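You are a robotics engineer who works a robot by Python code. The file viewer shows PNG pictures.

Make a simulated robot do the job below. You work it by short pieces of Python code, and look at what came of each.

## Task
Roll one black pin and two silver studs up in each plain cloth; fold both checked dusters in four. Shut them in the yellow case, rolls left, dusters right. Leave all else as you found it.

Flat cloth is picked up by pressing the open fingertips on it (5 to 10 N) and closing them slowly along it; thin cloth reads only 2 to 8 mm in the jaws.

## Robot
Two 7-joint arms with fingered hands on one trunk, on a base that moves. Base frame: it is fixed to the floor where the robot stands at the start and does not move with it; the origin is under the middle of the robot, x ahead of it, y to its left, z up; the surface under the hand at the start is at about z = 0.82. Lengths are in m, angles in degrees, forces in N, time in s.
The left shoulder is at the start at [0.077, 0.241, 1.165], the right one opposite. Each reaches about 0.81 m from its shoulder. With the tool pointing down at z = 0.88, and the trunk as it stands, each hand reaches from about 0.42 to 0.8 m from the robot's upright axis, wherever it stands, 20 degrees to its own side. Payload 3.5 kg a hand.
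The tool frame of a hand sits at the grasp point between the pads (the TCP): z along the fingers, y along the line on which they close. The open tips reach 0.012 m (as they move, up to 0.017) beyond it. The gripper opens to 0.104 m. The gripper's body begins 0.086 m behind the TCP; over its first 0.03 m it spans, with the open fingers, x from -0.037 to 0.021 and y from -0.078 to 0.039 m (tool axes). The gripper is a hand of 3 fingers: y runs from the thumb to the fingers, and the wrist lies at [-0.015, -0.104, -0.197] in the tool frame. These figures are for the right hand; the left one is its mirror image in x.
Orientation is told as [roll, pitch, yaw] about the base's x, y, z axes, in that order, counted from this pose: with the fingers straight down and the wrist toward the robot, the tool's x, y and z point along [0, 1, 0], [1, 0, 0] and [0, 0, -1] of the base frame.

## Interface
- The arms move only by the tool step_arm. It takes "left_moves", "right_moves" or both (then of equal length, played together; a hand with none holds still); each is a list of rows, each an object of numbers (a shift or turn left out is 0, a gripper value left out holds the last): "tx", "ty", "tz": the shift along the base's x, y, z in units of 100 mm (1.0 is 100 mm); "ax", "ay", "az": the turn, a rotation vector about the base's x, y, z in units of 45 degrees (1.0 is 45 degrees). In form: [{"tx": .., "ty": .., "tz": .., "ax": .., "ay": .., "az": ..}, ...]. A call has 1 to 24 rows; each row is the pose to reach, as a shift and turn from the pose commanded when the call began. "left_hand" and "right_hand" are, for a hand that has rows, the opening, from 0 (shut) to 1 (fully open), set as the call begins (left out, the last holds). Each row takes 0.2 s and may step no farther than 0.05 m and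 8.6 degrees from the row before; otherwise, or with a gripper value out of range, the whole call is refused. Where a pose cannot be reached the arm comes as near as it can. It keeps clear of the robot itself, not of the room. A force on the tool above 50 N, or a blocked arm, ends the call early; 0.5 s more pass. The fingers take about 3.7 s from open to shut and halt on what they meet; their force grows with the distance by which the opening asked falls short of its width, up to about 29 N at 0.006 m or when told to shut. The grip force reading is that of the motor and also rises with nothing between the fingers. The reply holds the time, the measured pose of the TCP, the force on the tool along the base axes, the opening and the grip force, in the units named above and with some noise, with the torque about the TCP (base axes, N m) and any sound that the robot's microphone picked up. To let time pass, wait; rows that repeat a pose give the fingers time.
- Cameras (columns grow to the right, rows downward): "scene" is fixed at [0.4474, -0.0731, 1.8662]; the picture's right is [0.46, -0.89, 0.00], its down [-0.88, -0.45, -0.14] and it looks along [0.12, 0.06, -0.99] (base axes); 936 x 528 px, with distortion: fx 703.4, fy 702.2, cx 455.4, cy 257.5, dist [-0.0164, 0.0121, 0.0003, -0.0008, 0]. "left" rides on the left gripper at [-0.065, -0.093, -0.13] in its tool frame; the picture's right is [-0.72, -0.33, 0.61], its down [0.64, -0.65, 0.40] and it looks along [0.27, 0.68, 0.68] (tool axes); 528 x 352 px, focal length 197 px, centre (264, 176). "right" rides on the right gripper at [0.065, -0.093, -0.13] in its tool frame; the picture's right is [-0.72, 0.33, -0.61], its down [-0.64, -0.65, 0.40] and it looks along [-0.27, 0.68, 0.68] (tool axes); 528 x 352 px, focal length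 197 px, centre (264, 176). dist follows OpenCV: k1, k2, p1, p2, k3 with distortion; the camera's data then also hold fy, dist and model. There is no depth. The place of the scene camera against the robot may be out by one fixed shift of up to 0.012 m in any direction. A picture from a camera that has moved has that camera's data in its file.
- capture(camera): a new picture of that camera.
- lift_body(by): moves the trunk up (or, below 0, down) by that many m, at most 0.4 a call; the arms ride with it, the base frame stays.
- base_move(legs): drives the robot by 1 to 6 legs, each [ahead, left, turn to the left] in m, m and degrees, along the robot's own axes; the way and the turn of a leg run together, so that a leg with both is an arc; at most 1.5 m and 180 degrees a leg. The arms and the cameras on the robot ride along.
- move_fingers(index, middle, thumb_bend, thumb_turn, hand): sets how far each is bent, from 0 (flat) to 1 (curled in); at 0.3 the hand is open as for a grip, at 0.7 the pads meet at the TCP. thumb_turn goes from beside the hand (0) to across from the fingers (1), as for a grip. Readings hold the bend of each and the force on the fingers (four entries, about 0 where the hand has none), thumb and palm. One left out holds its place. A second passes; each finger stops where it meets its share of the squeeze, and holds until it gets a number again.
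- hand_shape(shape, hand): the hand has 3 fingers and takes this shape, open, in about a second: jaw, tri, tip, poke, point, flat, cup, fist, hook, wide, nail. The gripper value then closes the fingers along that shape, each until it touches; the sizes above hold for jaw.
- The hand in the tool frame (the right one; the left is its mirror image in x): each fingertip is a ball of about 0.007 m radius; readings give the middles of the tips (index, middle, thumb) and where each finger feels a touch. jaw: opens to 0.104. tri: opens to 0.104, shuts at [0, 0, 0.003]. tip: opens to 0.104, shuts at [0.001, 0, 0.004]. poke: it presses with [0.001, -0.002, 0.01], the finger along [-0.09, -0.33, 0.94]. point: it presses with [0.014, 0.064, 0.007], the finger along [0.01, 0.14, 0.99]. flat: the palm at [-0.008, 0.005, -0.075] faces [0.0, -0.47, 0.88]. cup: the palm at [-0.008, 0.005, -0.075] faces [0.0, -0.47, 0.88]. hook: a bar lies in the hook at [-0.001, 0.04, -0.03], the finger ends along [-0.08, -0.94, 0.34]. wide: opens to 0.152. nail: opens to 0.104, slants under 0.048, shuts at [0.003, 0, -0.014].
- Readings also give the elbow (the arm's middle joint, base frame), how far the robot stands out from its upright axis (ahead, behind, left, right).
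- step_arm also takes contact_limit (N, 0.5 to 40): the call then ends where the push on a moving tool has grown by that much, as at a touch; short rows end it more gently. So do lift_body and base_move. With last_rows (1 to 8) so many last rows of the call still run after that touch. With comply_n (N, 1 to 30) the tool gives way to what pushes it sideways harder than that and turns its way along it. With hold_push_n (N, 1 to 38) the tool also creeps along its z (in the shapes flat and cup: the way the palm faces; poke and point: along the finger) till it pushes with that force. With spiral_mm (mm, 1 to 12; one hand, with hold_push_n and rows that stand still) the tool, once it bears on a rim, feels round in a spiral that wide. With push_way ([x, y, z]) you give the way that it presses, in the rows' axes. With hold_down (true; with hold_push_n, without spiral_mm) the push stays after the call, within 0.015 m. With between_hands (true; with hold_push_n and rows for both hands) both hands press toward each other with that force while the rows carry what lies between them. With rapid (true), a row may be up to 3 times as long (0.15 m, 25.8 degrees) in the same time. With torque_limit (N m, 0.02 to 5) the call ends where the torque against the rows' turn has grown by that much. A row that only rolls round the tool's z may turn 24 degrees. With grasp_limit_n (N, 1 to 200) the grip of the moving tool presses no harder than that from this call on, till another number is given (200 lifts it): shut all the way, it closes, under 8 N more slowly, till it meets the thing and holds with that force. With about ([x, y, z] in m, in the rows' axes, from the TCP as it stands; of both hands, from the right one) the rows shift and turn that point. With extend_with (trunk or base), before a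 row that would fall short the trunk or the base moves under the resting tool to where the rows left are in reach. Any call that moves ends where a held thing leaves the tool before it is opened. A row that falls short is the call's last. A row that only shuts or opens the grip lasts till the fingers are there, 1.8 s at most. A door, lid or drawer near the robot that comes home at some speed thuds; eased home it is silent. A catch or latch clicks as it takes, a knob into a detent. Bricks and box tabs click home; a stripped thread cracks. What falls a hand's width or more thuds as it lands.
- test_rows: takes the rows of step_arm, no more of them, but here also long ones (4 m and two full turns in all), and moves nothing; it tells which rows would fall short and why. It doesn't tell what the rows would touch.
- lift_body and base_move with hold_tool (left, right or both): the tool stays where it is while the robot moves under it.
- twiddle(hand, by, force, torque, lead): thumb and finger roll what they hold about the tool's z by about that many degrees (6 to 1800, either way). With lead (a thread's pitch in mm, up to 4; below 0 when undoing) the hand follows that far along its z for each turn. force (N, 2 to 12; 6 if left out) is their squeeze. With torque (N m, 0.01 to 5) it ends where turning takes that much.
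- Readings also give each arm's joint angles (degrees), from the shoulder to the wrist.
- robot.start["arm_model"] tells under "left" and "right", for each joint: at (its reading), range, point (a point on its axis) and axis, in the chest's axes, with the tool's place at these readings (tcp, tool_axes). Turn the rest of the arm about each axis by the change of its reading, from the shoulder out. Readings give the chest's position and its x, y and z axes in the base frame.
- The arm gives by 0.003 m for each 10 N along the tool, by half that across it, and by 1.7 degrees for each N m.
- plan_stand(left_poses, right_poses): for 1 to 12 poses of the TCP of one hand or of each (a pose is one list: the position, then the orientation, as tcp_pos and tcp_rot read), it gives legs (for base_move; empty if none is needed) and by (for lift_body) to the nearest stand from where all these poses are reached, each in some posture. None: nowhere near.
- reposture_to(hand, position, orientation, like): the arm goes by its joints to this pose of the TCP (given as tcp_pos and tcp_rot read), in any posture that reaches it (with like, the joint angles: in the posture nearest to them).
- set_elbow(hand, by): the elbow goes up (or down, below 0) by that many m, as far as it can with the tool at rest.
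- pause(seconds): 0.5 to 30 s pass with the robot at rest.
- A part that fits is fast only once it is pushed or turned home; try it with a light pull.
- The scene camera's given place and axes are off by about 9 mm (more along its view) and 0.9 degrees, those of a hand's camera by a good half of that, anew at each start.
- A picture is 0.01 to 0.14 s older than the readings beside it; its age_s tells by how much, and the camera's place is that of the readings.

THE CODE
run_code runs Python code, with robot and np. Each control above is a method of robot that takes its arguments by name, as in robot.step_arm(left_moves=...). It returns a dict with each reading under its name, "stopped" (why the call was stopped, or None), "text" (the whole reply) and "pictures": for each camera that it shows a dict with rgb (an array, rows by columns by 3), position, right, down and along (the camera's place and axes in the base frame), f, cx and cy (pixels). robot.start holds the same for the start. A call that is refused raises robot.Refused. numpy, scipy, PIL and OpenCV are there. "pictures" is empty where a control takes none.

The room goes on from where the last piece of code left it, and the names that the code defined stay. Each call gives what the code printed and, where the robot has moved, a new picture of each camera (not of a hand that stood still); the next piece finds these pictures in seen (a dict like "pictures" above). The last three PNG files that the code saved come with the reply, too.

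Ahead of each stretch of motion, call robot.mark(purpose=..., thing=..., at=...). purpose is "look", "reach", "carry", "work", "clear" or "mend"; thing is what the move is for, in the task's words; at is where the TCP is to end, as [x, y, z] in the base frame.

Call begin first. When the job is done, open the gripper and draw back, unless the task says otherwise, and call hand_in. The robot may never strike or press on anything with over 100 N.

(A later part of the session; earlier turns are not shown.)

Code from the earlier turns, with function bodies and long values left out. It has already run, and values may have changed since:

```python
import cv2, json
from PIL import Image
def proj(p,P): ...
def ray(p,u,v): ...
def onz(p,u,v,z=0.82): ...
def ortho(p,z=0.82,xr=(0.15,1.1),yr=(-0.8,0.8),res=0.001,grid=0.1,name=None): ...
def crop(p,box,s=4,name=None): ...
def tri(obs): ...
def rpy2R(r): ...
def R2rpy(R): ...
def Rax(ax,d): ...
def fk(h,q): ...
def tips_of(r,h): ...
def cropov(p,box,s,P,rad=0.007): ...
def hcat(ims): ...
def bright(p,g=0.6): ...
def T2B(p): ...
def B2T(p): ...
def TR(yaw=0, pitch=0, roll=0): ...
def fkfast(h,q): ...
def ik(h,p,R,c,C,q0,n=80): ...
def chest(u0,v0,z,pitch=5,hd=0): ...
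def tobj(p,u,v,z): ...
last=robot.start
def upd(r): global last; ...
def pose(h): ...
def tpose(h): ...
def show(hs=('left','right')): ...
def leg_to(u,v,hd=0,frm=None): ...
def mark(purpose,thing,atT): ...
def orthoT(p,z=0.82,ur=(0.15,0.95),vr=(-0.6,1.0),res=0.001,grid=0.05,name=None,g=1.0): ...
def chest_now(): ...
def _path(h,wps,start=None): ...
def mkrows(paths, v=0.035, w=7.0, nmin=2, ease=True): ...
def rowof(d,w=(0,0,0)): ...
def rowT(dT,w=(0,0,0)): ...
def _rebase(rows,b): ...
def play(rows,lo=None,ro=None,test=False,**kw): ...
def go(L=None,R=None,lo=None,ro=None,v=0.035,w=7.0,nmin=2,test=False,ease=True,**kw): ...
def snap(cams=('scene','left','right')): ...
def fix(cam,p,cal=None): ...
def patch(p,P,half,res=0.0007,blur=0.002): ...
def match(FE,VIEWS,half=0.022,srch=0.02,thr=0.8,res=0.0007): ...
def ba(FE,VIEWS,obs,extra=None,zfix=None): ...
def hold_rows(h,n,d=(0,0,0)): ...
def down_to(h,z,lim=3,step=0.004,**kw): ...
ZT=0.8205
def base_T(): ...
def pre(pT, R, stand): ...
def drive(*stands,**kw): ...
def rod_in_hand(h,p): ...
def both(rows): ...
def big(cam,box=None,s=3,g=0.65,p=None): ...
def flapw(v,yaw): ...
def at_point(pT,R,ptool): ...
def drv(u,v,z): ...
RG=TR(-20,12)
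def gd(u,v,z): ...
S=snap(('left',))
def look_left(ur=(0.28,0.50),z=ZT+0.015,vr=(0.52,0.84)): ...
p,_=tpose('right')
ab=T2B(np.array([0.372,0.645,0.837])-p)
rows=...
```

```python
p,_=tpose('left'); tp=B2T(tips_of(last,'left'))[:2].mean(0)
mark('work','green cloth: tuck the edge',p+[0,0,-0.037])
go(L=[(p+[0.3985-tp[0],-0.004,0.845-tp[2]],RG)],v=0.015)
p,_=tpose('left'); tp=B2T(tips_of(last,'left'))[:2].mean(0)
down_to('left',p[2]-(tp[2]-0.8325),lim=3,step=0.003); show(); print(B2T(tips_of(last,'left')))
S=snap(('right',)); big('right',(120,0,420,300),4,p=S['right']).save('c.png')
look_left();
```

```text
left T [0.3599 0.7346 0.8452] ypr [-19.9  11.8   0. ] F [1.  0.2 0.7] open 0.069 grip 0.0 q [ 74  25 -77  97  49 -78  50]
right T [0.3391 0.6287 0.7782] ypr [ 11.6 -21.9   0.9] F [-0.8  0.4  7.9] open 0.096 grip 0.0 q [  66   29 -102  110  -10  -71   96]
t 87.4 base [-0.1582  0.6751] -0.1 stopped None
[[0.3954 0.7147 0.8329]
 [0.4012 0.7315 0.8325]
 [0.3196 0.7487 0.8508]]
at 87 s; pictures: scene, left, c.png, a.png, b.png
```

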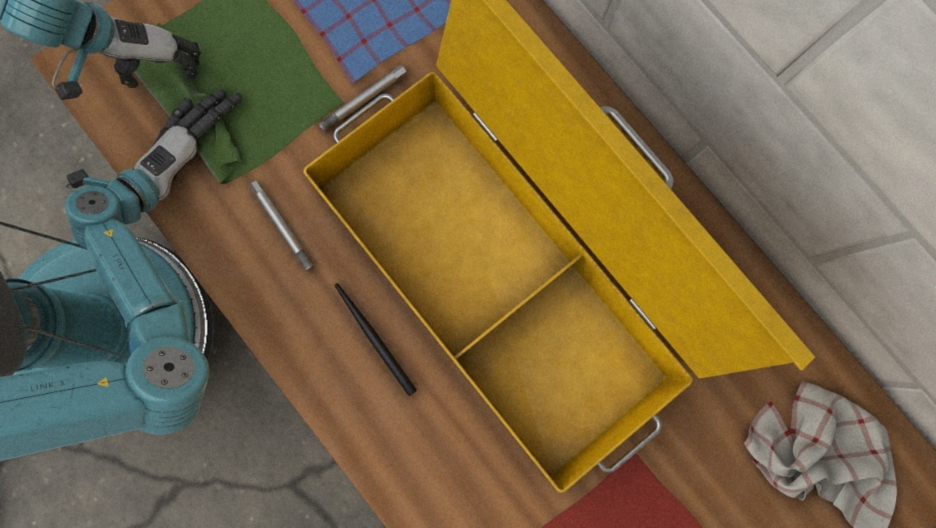

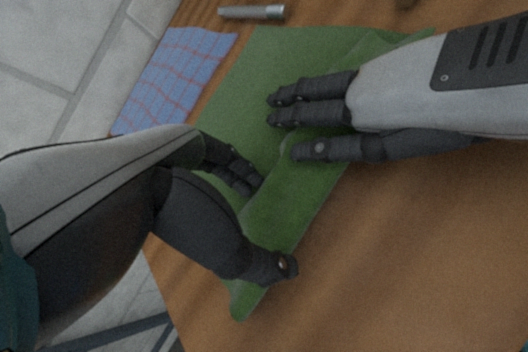

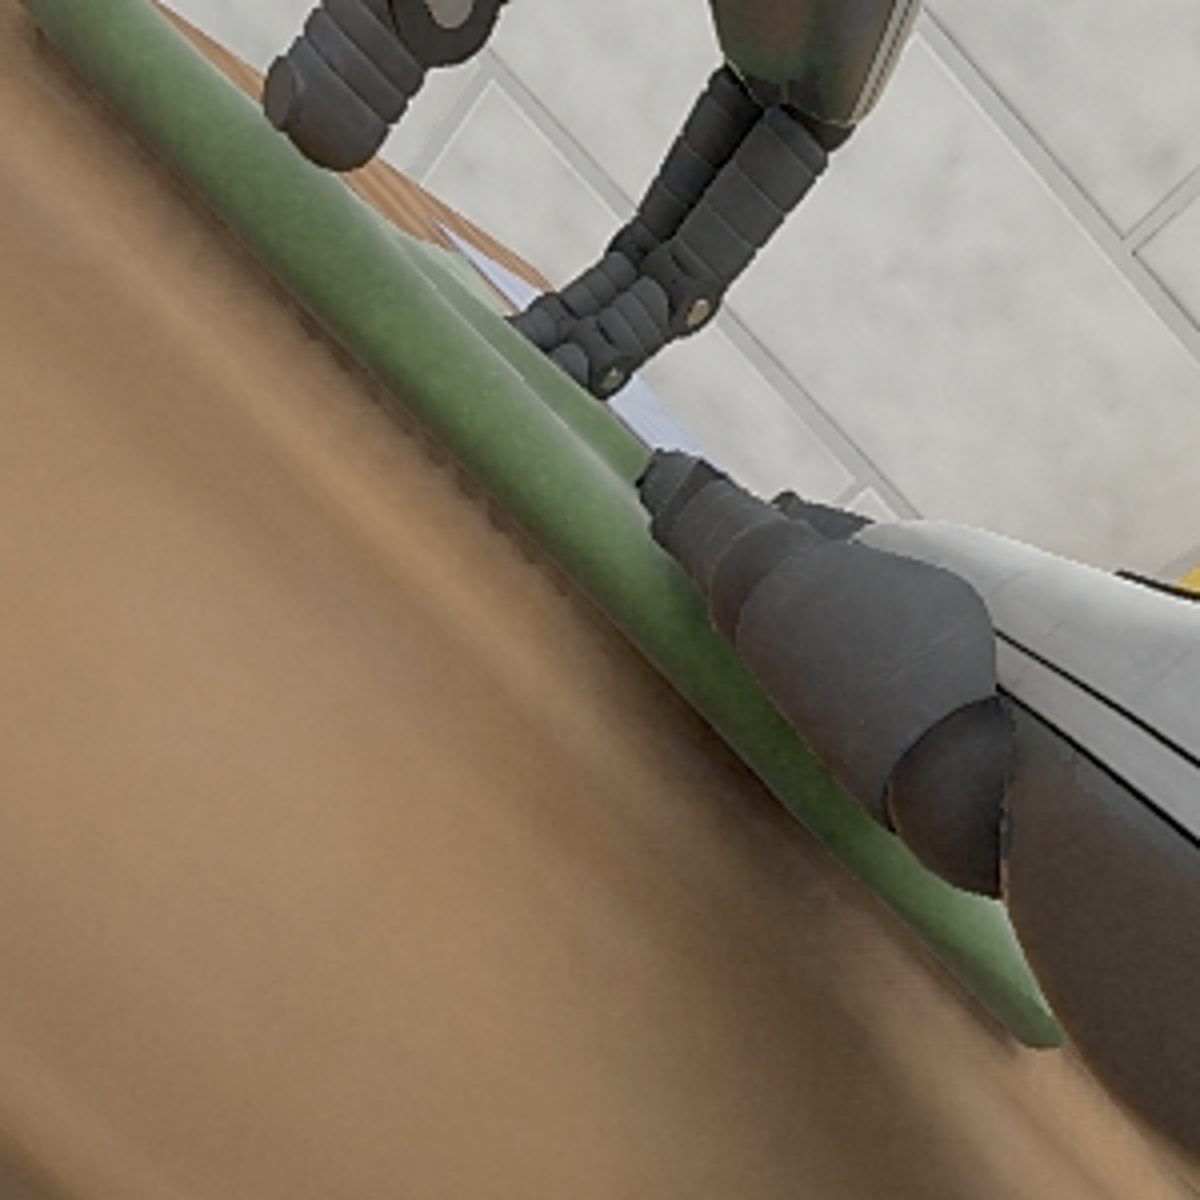

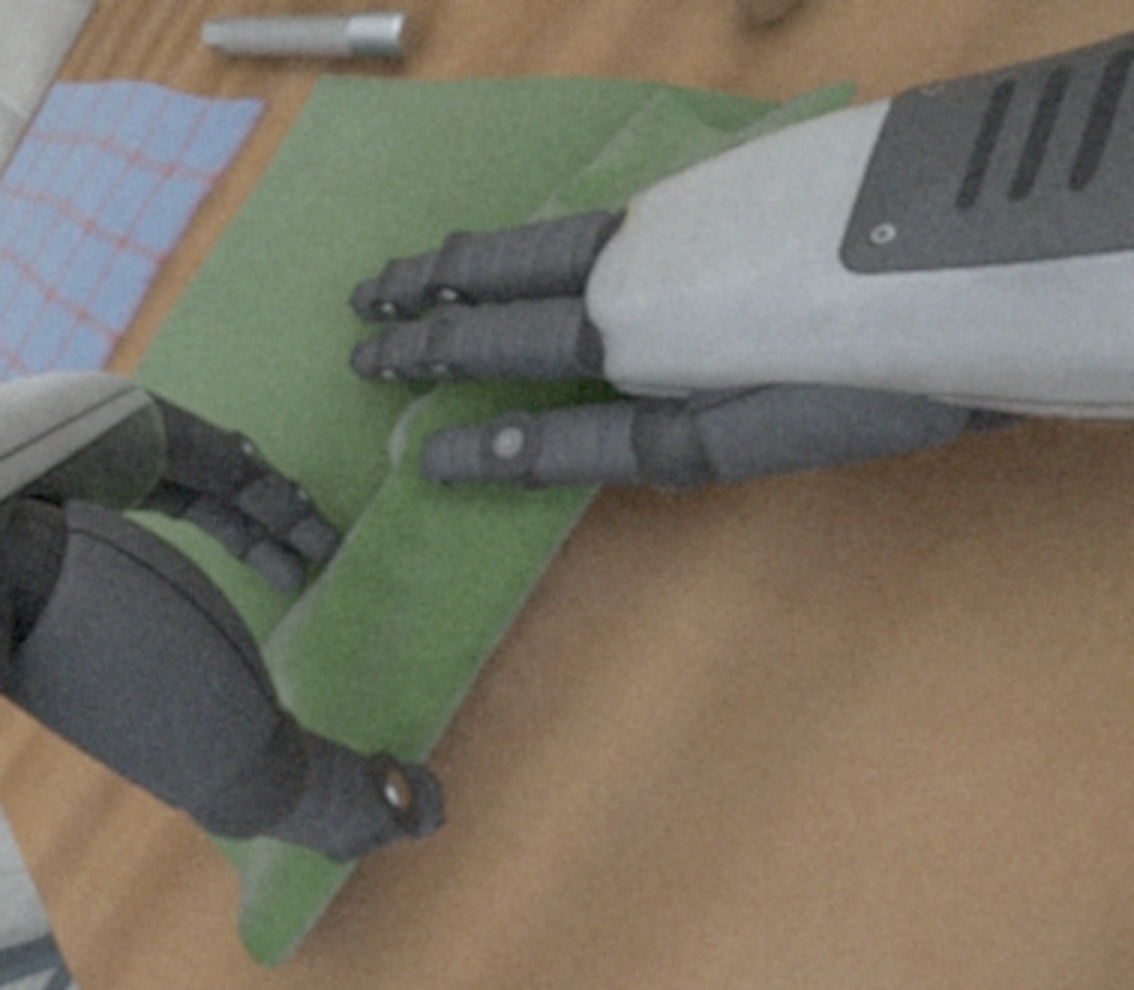

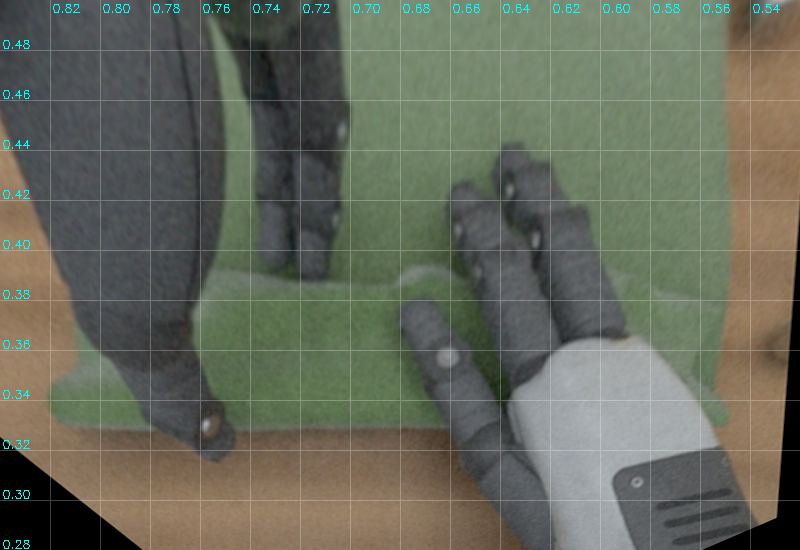

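```python
def guided(D,n,slope=0.03,k=0.5):
    s_=np.arange(1,n+1)/n
    return play({'right':[rowT((D*x,0,-D*x*slope)) for x in s_],'left':[rowT((k*D*x,0,0)) for x in s_]})
mark('work','green cloth: roll',tpose('right')[0]+[0.05,0,0])
guided(0.026,7); show(); print(B2T(tips_of(last,'right')),B2T(last['right_wrist_torque']))
look_left();
```

```text
left T [0.3734 0.7345 0.8454] ypr [-19.9  11.8   0. ] F [-0.1 -0.6  0.5] open 0.0691 grip 0.0 q [ 75  24 -76  94  50 -77  48]
right T [0.3646 0.6282 0.7771] ypr [ 11.7 -22.    0.8] F [-1.9 -0.1  7.2] open 0.096 grip 0.1 q [  67   28 -100  105   -8  -67   95]
t 89.3 base [-0.1582  0.6751] -0.1 stopped None
[[0.4399 0.656  0.8353]
 [0.4558 0.6366 0.8348]
 [0.393  0.6687 0.8426]] [ 0.2539 -0.2052  0.16  ]
at 90 s; pictures: scene, right, left, a.png, b.png
```

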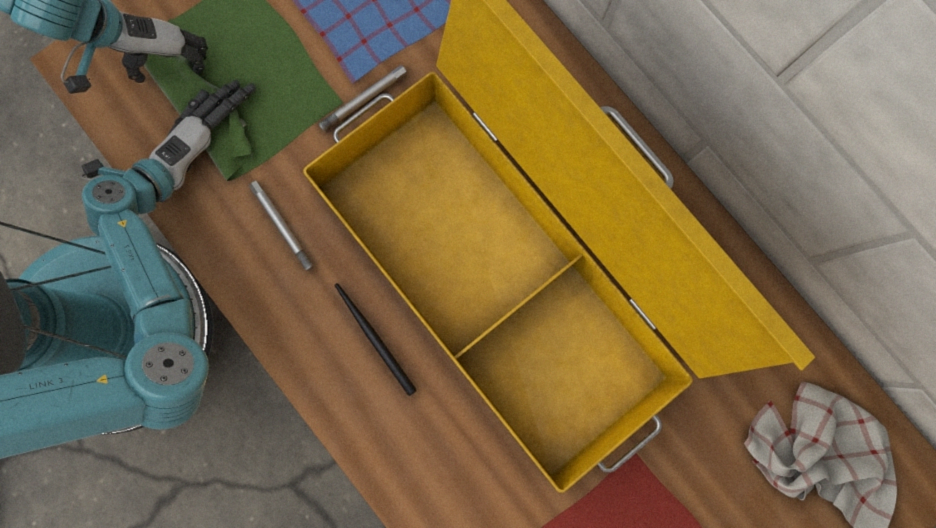

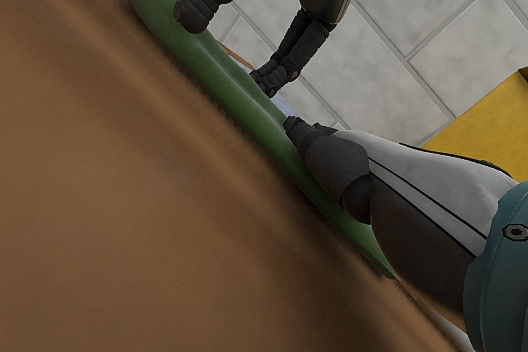

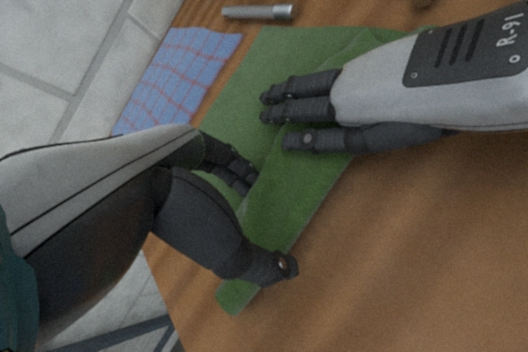

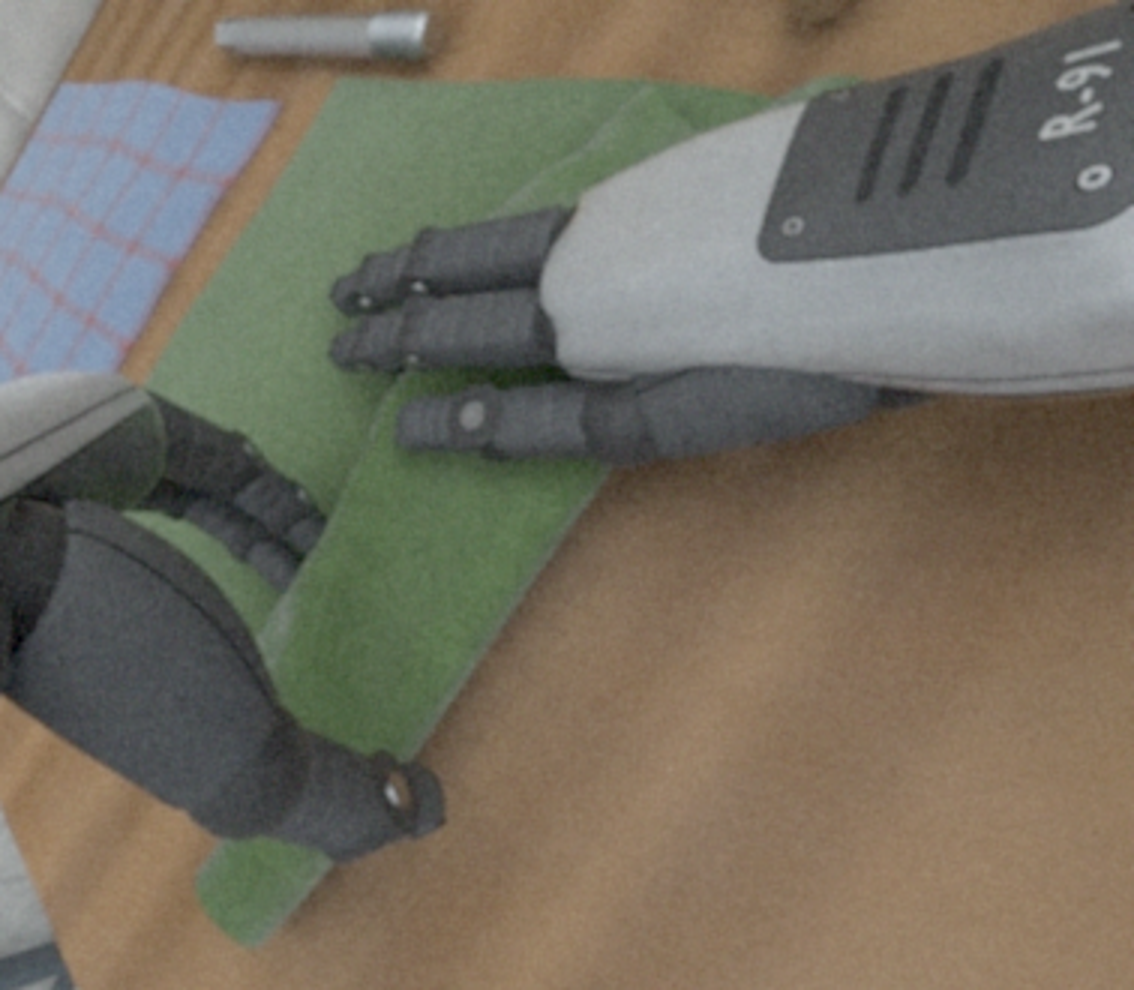

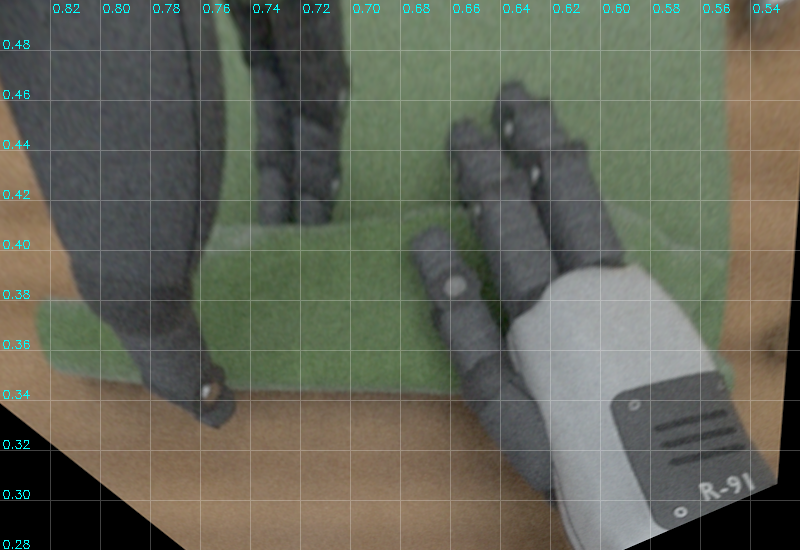

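```python
S=snap(('scene','right'))
ims=[S['scene']['rgb'].astype(float)]+[robot.capture(camera='scene')['pictures']['scene']['rgb'].astype(float) for i in range(3)]
q=dict(S['scene']); q['rgb']=np.mean(ims,0).astype(np.uint8)
big('scene',(110,10,290,200),6,p=q).save('a.png'); big('right',(120,0,420,300),4,p=S['right']).save('b.png'); print(last['clock'])
```

```text
89.3
at 90 s; pictures: a.png, b.png
```

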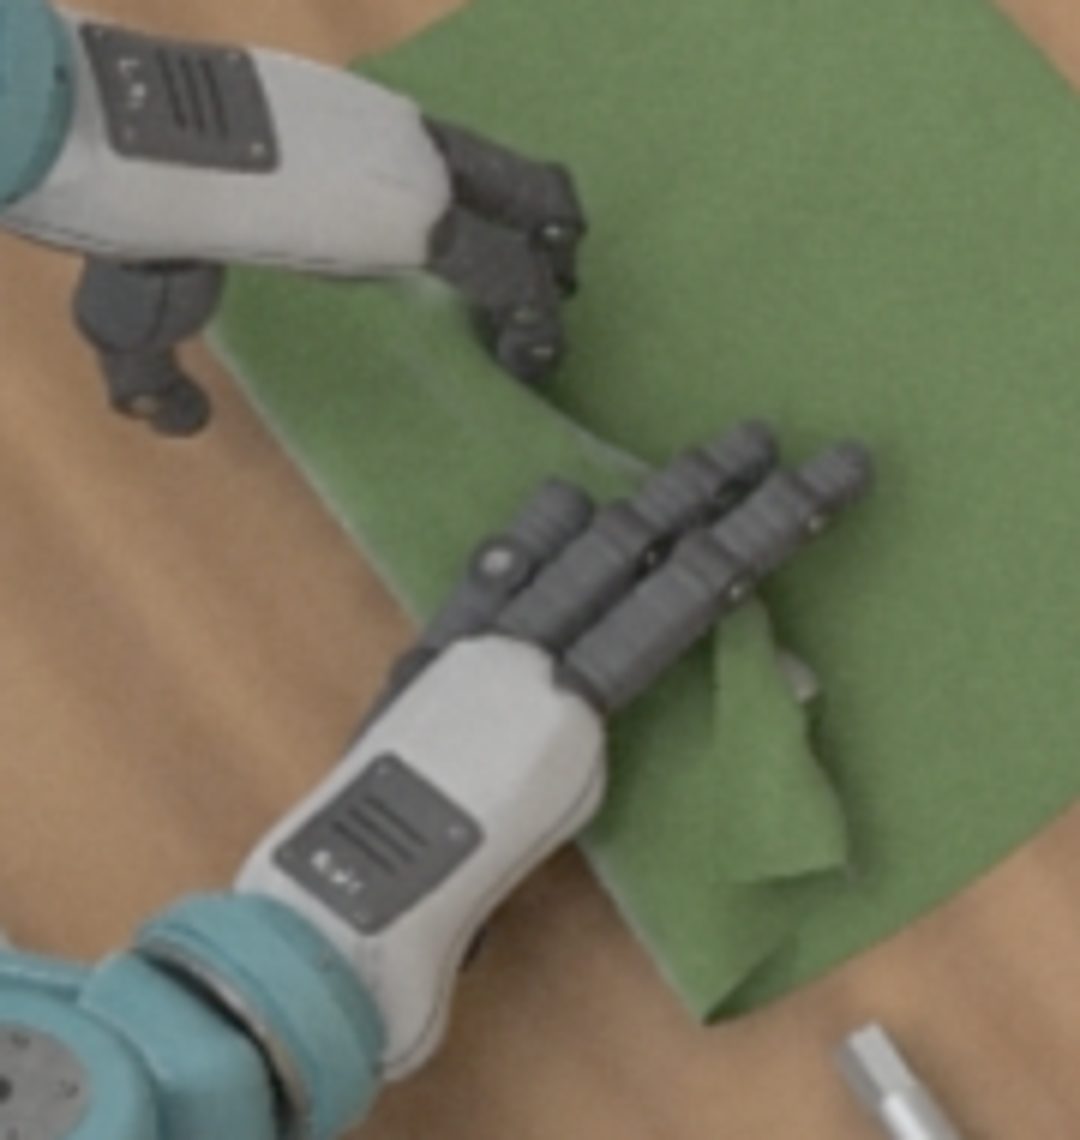

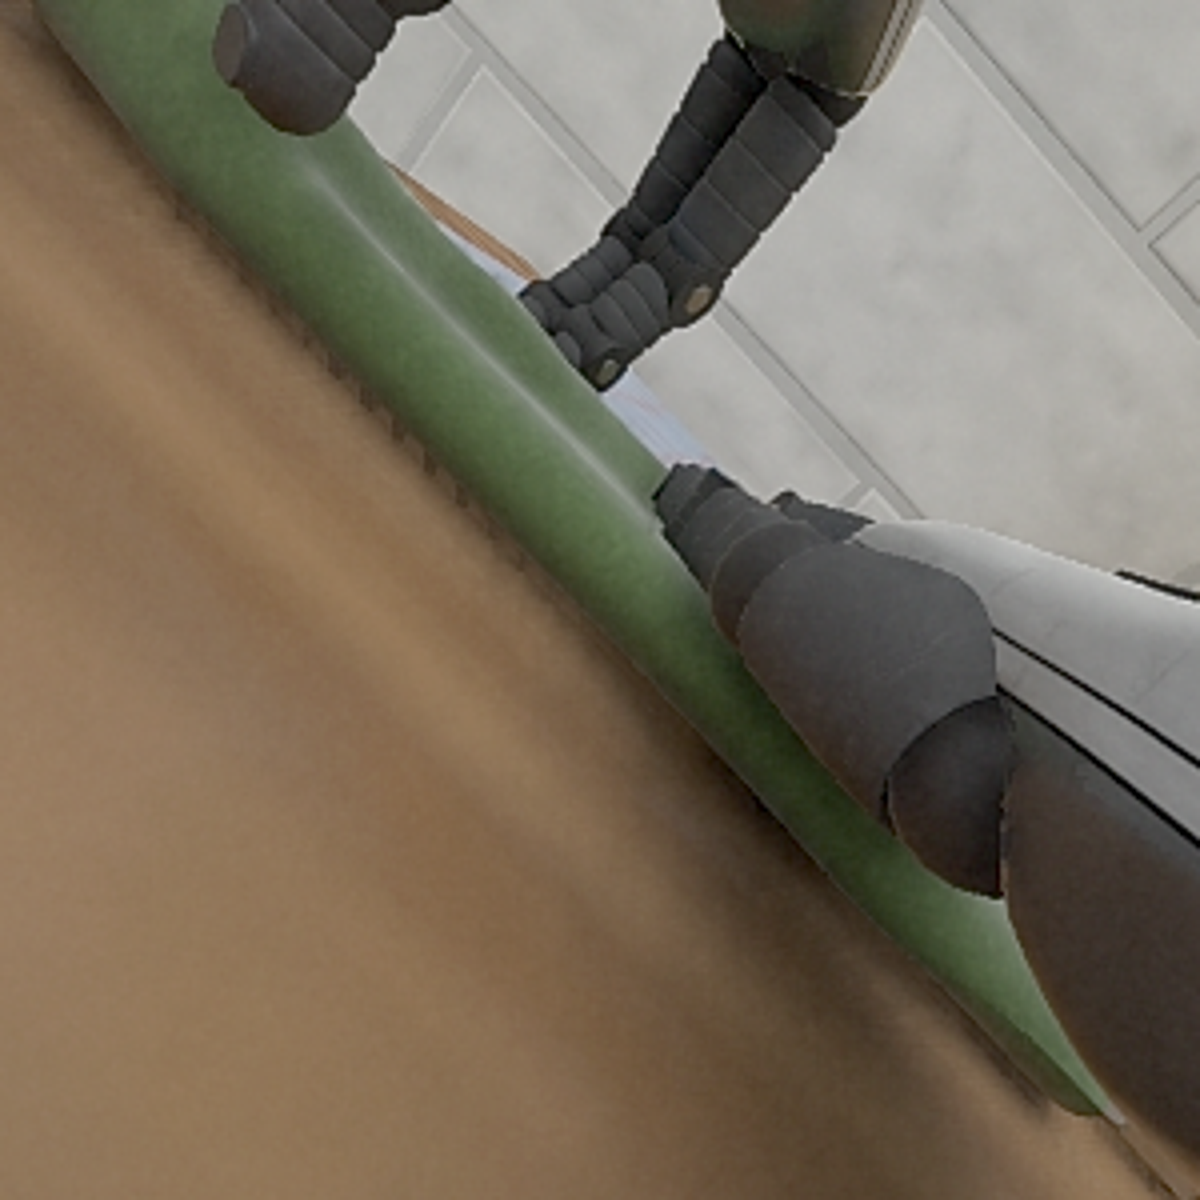

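```python
orthoT(fix('scene',q),z=ZT+0.012,ur=(0.30,0.50),vr=(0.50,0.84),res=0.0003,grid=0.02,g=0.65).save('a.png')
```

```text
at 90 s; pictures: a.png
```

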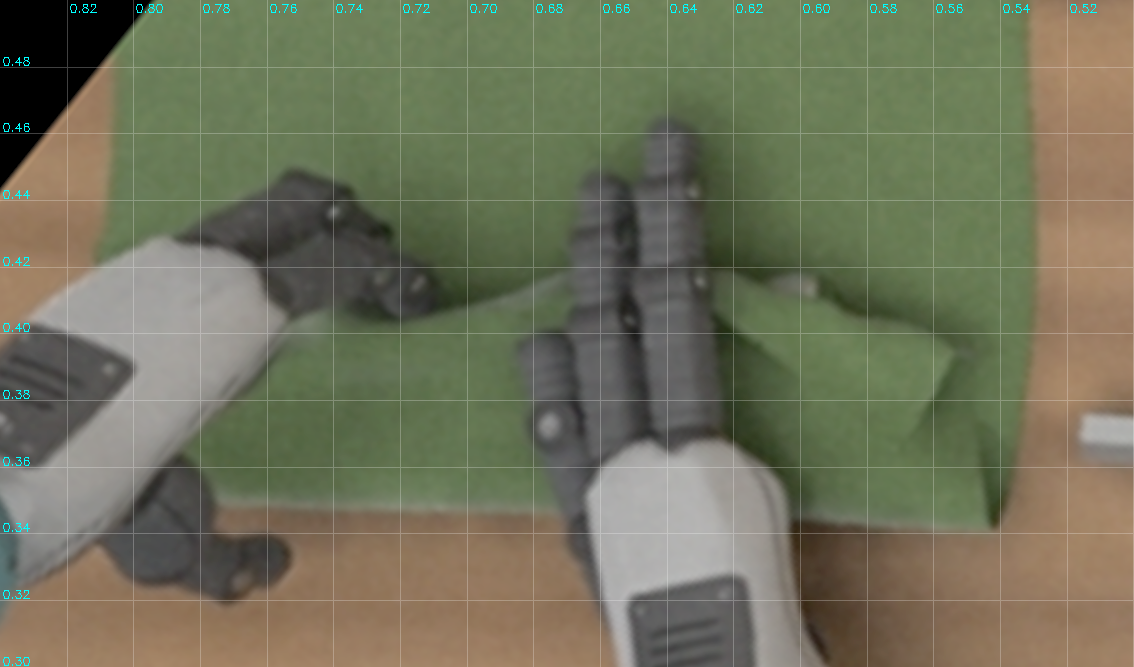

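```python
p,_=tpose('right'); Rn=pose('right')[1]
mark('clear','green cloth',p+[-0.07,-0.01,0.035])
go(R=[(p+[0,0,0.018],Rn),(p+[-0.07,-0.01,0.04],Rn)],v=0.02); show()
def scene_avg(n=3):
    ps=[robot.capture(camera='scene')['pictures']['scene'] for i in range(n)]; q=dict(ps[0]); q['rgb']=np.mean([p['rgb'].astype(float) for p in ps],0).astype(np.uint8); return q
q=scene_avg(); look_left()
orthoT(fix('scene',q),z=ZT+0.012,ur=(0.30,0.50),vr=(0.50,0.84),res=0.0003,grid=0.02,g=0.65).save('c.png')
```

```text
left T [0.3736 0.7344 0.845 ] ypr [-19.9  11.9   0. ] F [-0.2  0.4  0.3] open 0.069 grip 0.2 q [ 74  24 -77  93  50 -76  48]
right T [0.295  0.6172 0.8131] ypr [ 11.6 -21.2   0.3] F [ 0.4 -0.   0. ] open 0.096 grip 0.0 q [  67   33 -102  124   -9  -81   94]
t 91.6 base [-0.1581  0.675 ] -0.1 stopped None
at 92 s; pictures: scene, right, a.png, b.png, c.png
```

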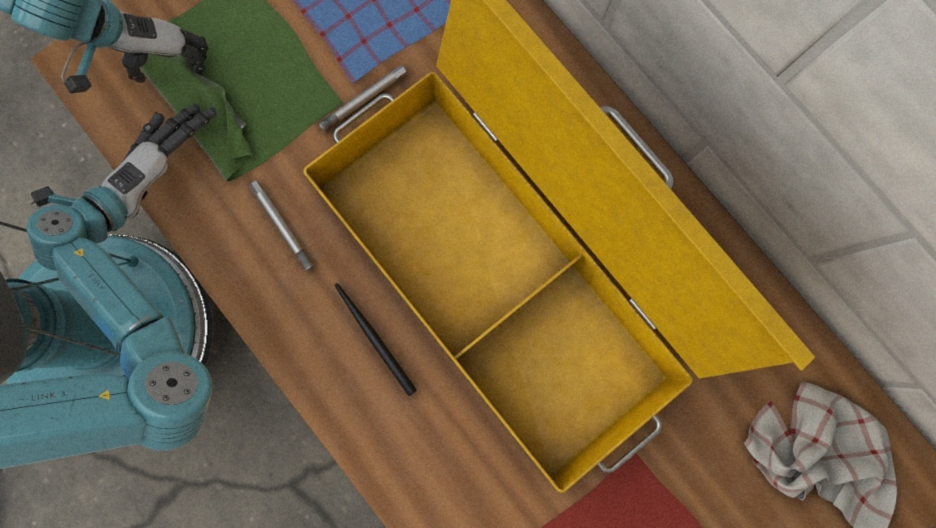

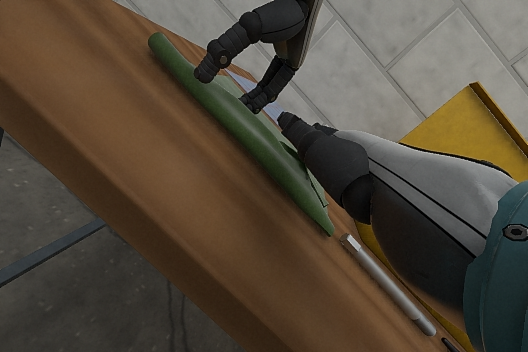

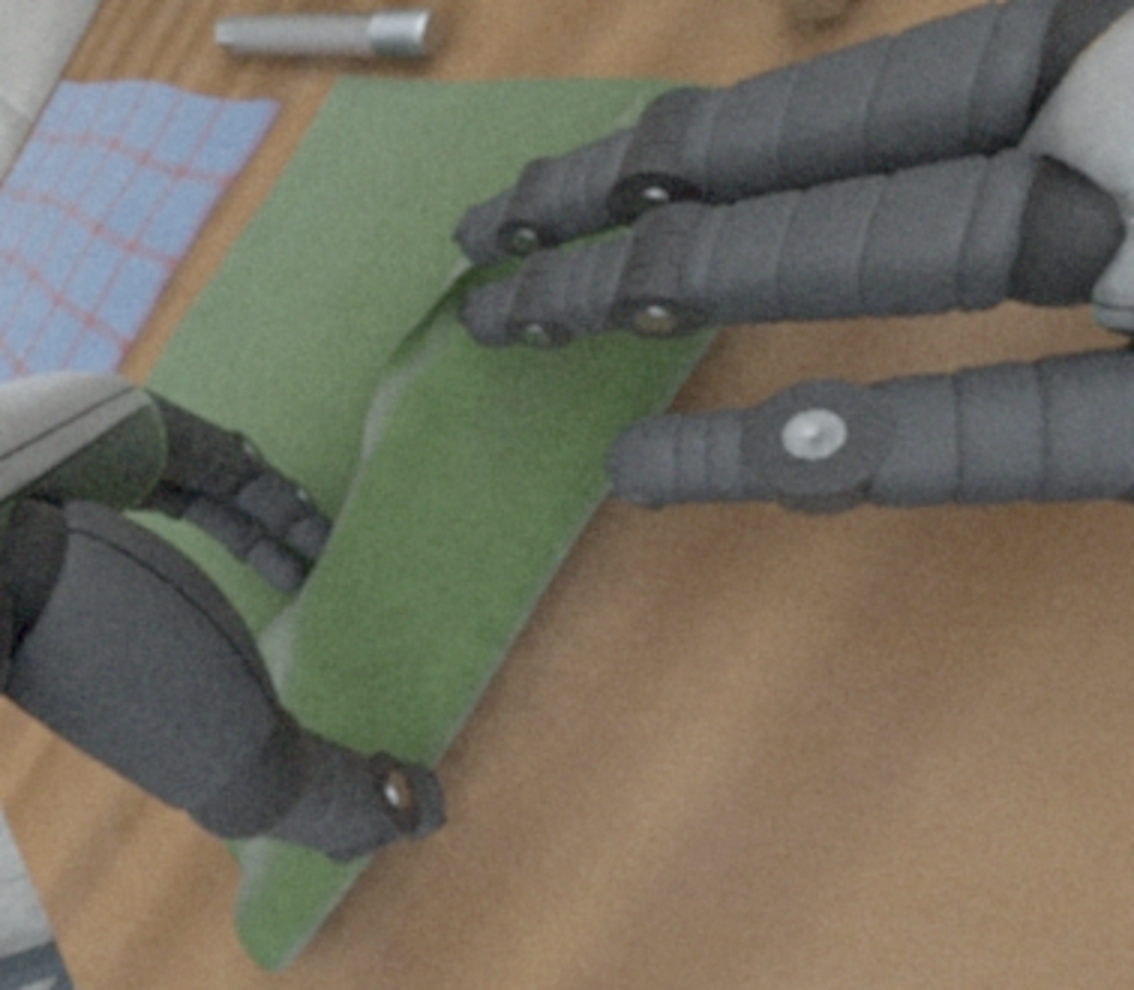

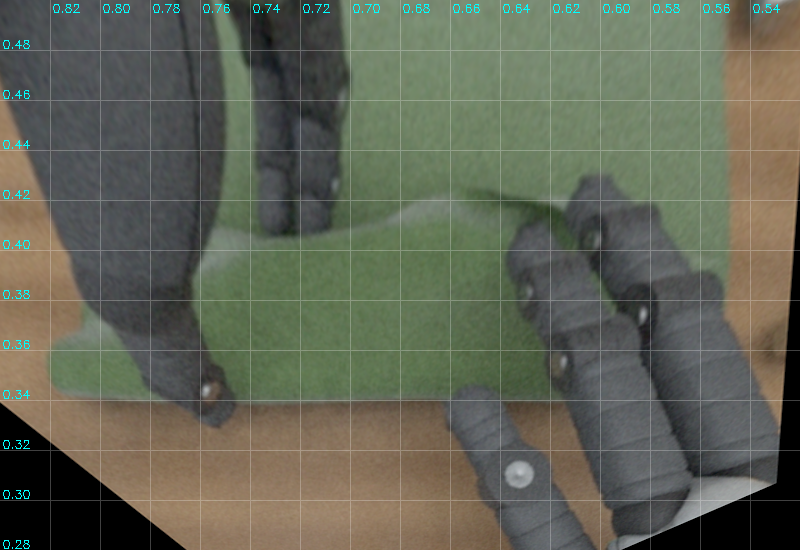

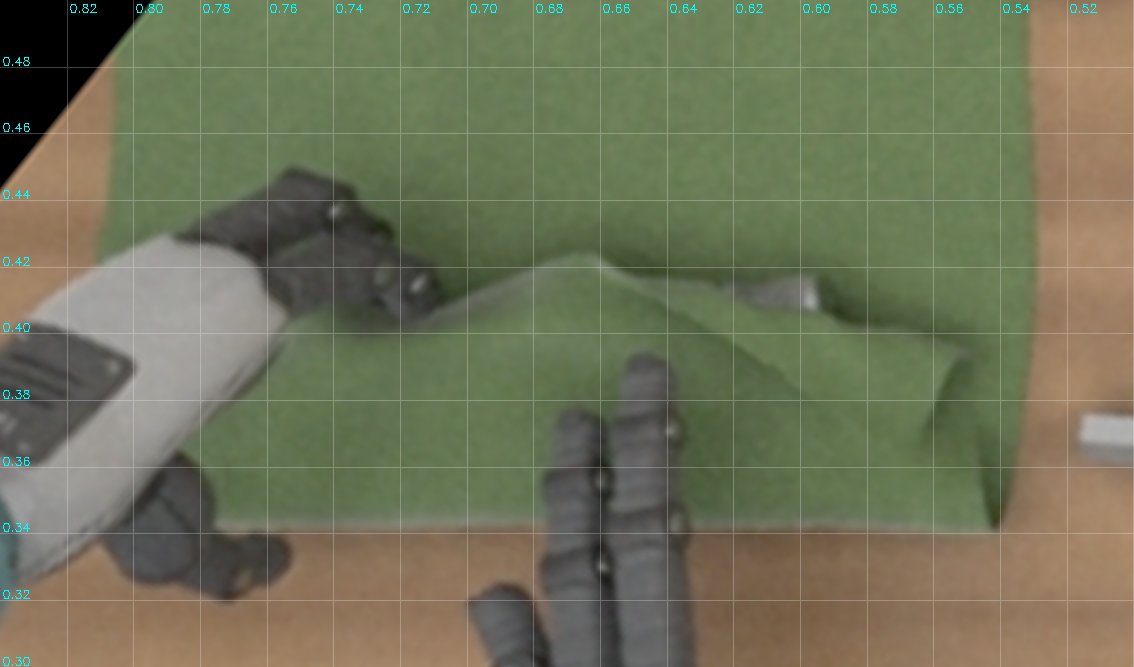

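```python
RD=TR(8,-20)
pl,_=tpose('left')
mark('mend','green cloth: lengthen the flap',drv(0.445,0.698,0.84)[0])
go(L=[(pl+[0.006,0,0.025],RG),(pl+[0.03,0.035,0.055],RG)],R=[drv(0.385,0.665,0.872),drv(0.398,0.698,0.852)],v=0.02)
rows=[rowT((0,0,-d)) for d in (0.004,0.008,0.009,0.009)]+[rowT((d,0,-0.009-d*0.07)) for d in np.linspace(0.004,0.044,10)]
play({'right':rows},hold_push_n=6); show(); print(B2T(tips_of(last,'right')),B2T(last['right_wrist_torque']))
p,_=tpose('right'); Rn=pose('right')[1]
go(R=[(p+[0,0,0.018],Rn),(p+[-0.05,-0.10,0.05],Rn)],v=0.025)
q=scene_avg(2); look_left()
orthoT(fix('scene',q),z=ZT+0.012,ur=(0.30,0.50),vr=(0.50,0.84),res=0.0003,grid=0.02,g=0.65).save('c.png')
```

```text
left T [0.4032 0.77   0.9   ] ypr [-19.9  11.8   0. ] F [-0.2 -0.8  1. ] open 0.069 grip 0.0 q [ 81  28 -73  91  57 -79  40]
right T [0.3622 0.6764 0.7782] ypr [  8.2 -20.6   0.8] F [-0.6  1.3  7.6] open 0.0 grip 0.0 q [ 65  18 -97  99  -5 -74  94]
t 96.7 base [-0.1582  0.6751] -0.1 stopped None
[[0.4411 0.6985 0.8358]
 [0.4549 0.6791 0.833 ]
 [0.3918 0.7233 0.843 ]] [ 0.1599 -0.1155  0.03  ]
at 99 s; pictures: scene, right, left, a.png, b.png, c.png
```

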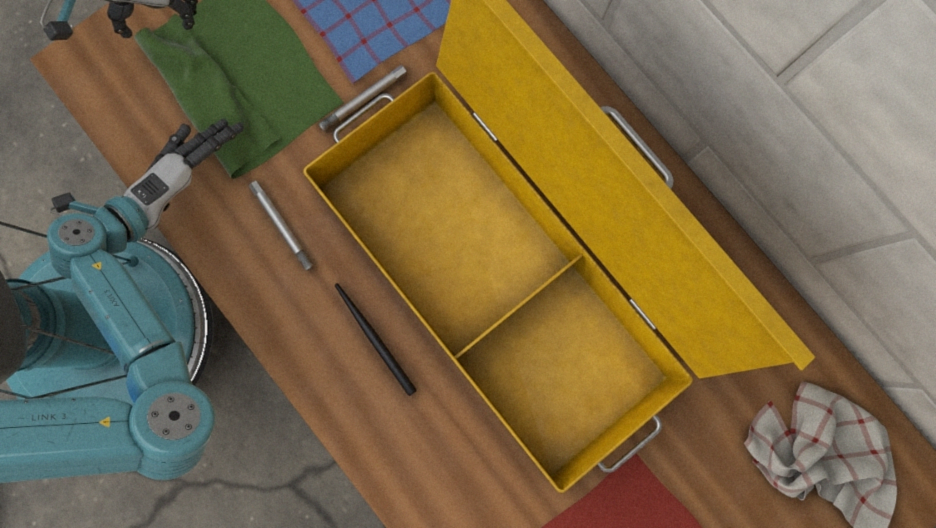

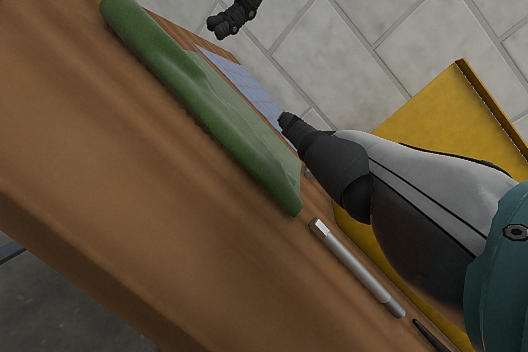

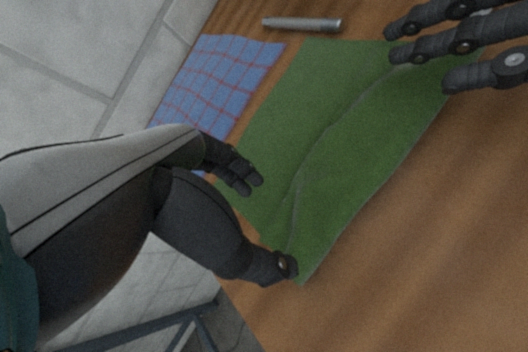

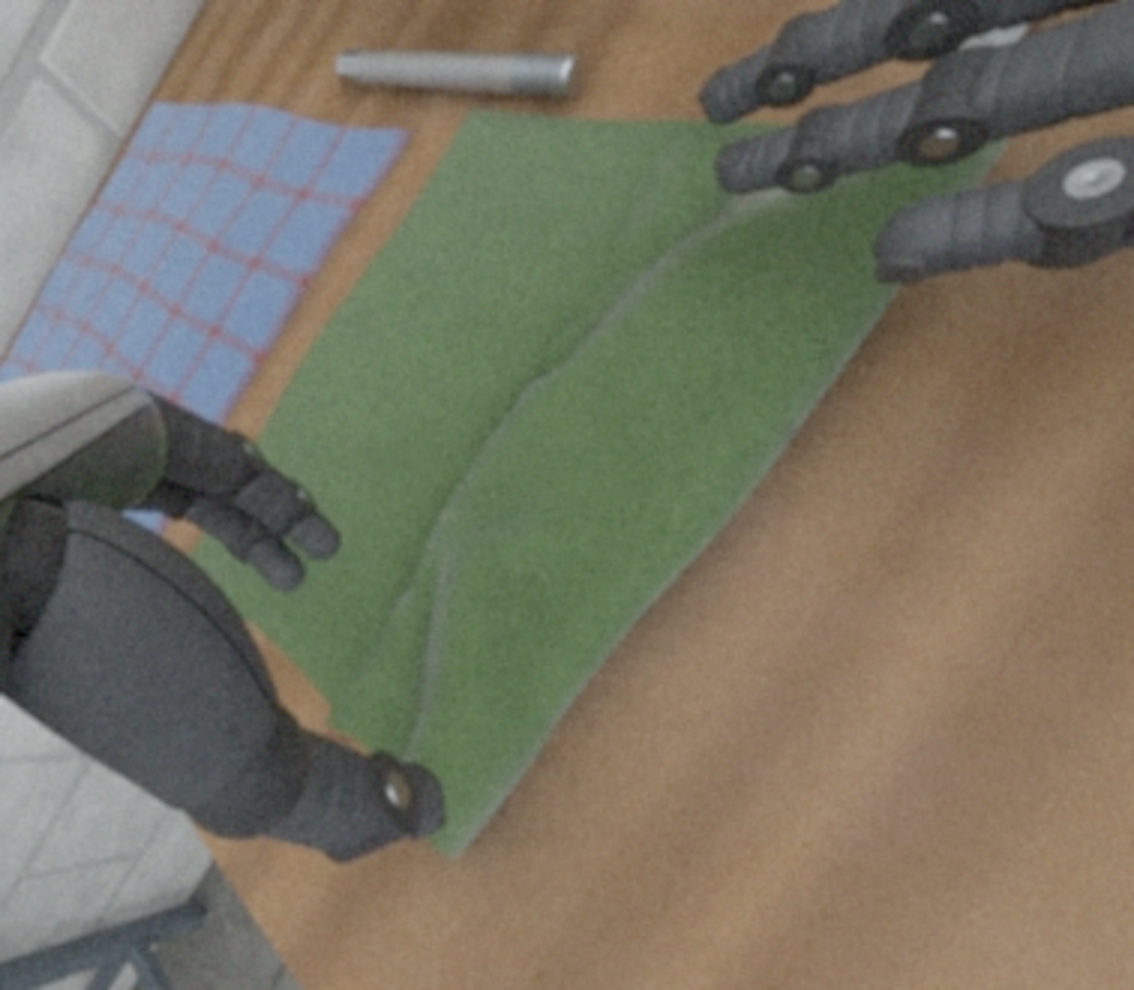

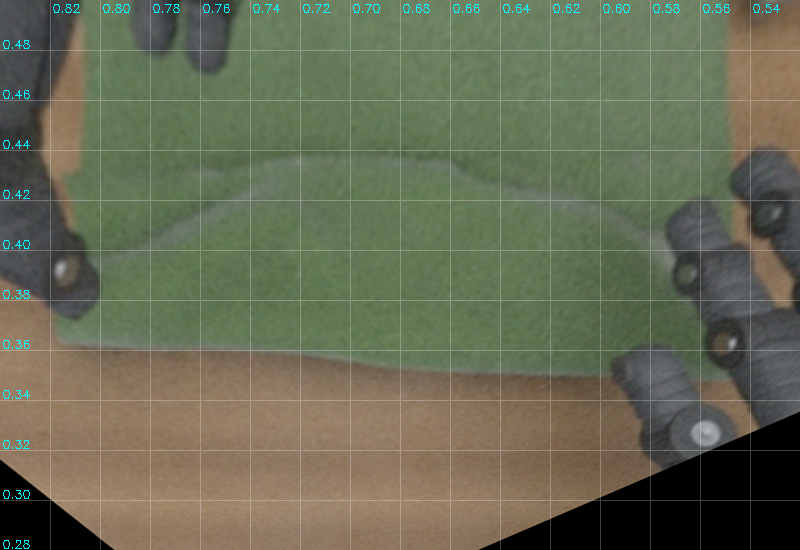

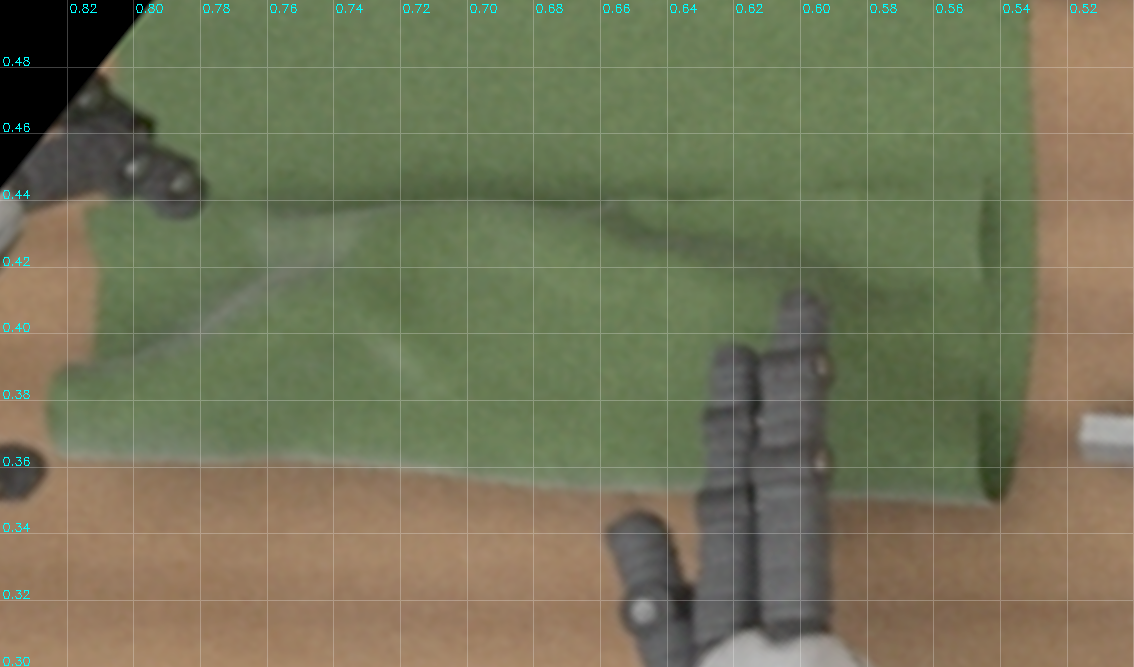

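```python
big('right',(80,0,330,230),5).save('a.png')
def enh(p,box,s):
    a=np.array(Image.fromarray(p['rgb']).crop(box)).astype(np.float32)[:,:,1]
    a=cv2.GaussianBlur(a,(0,0),0.7); m=np.median(a); a=np.clip((a-m)*4+128,0,255).astype(np.uint8)
    return Image.fromarray(a).resize((a.shape[1]*s,a.shape[0]*s),Image.BICUBIC).convert('RGB')
q=scene_avg(6); enh(q,(120,0,300,190),6).save('b.png')
```

```text
at 99 s; pictures: a.png, b.png
```

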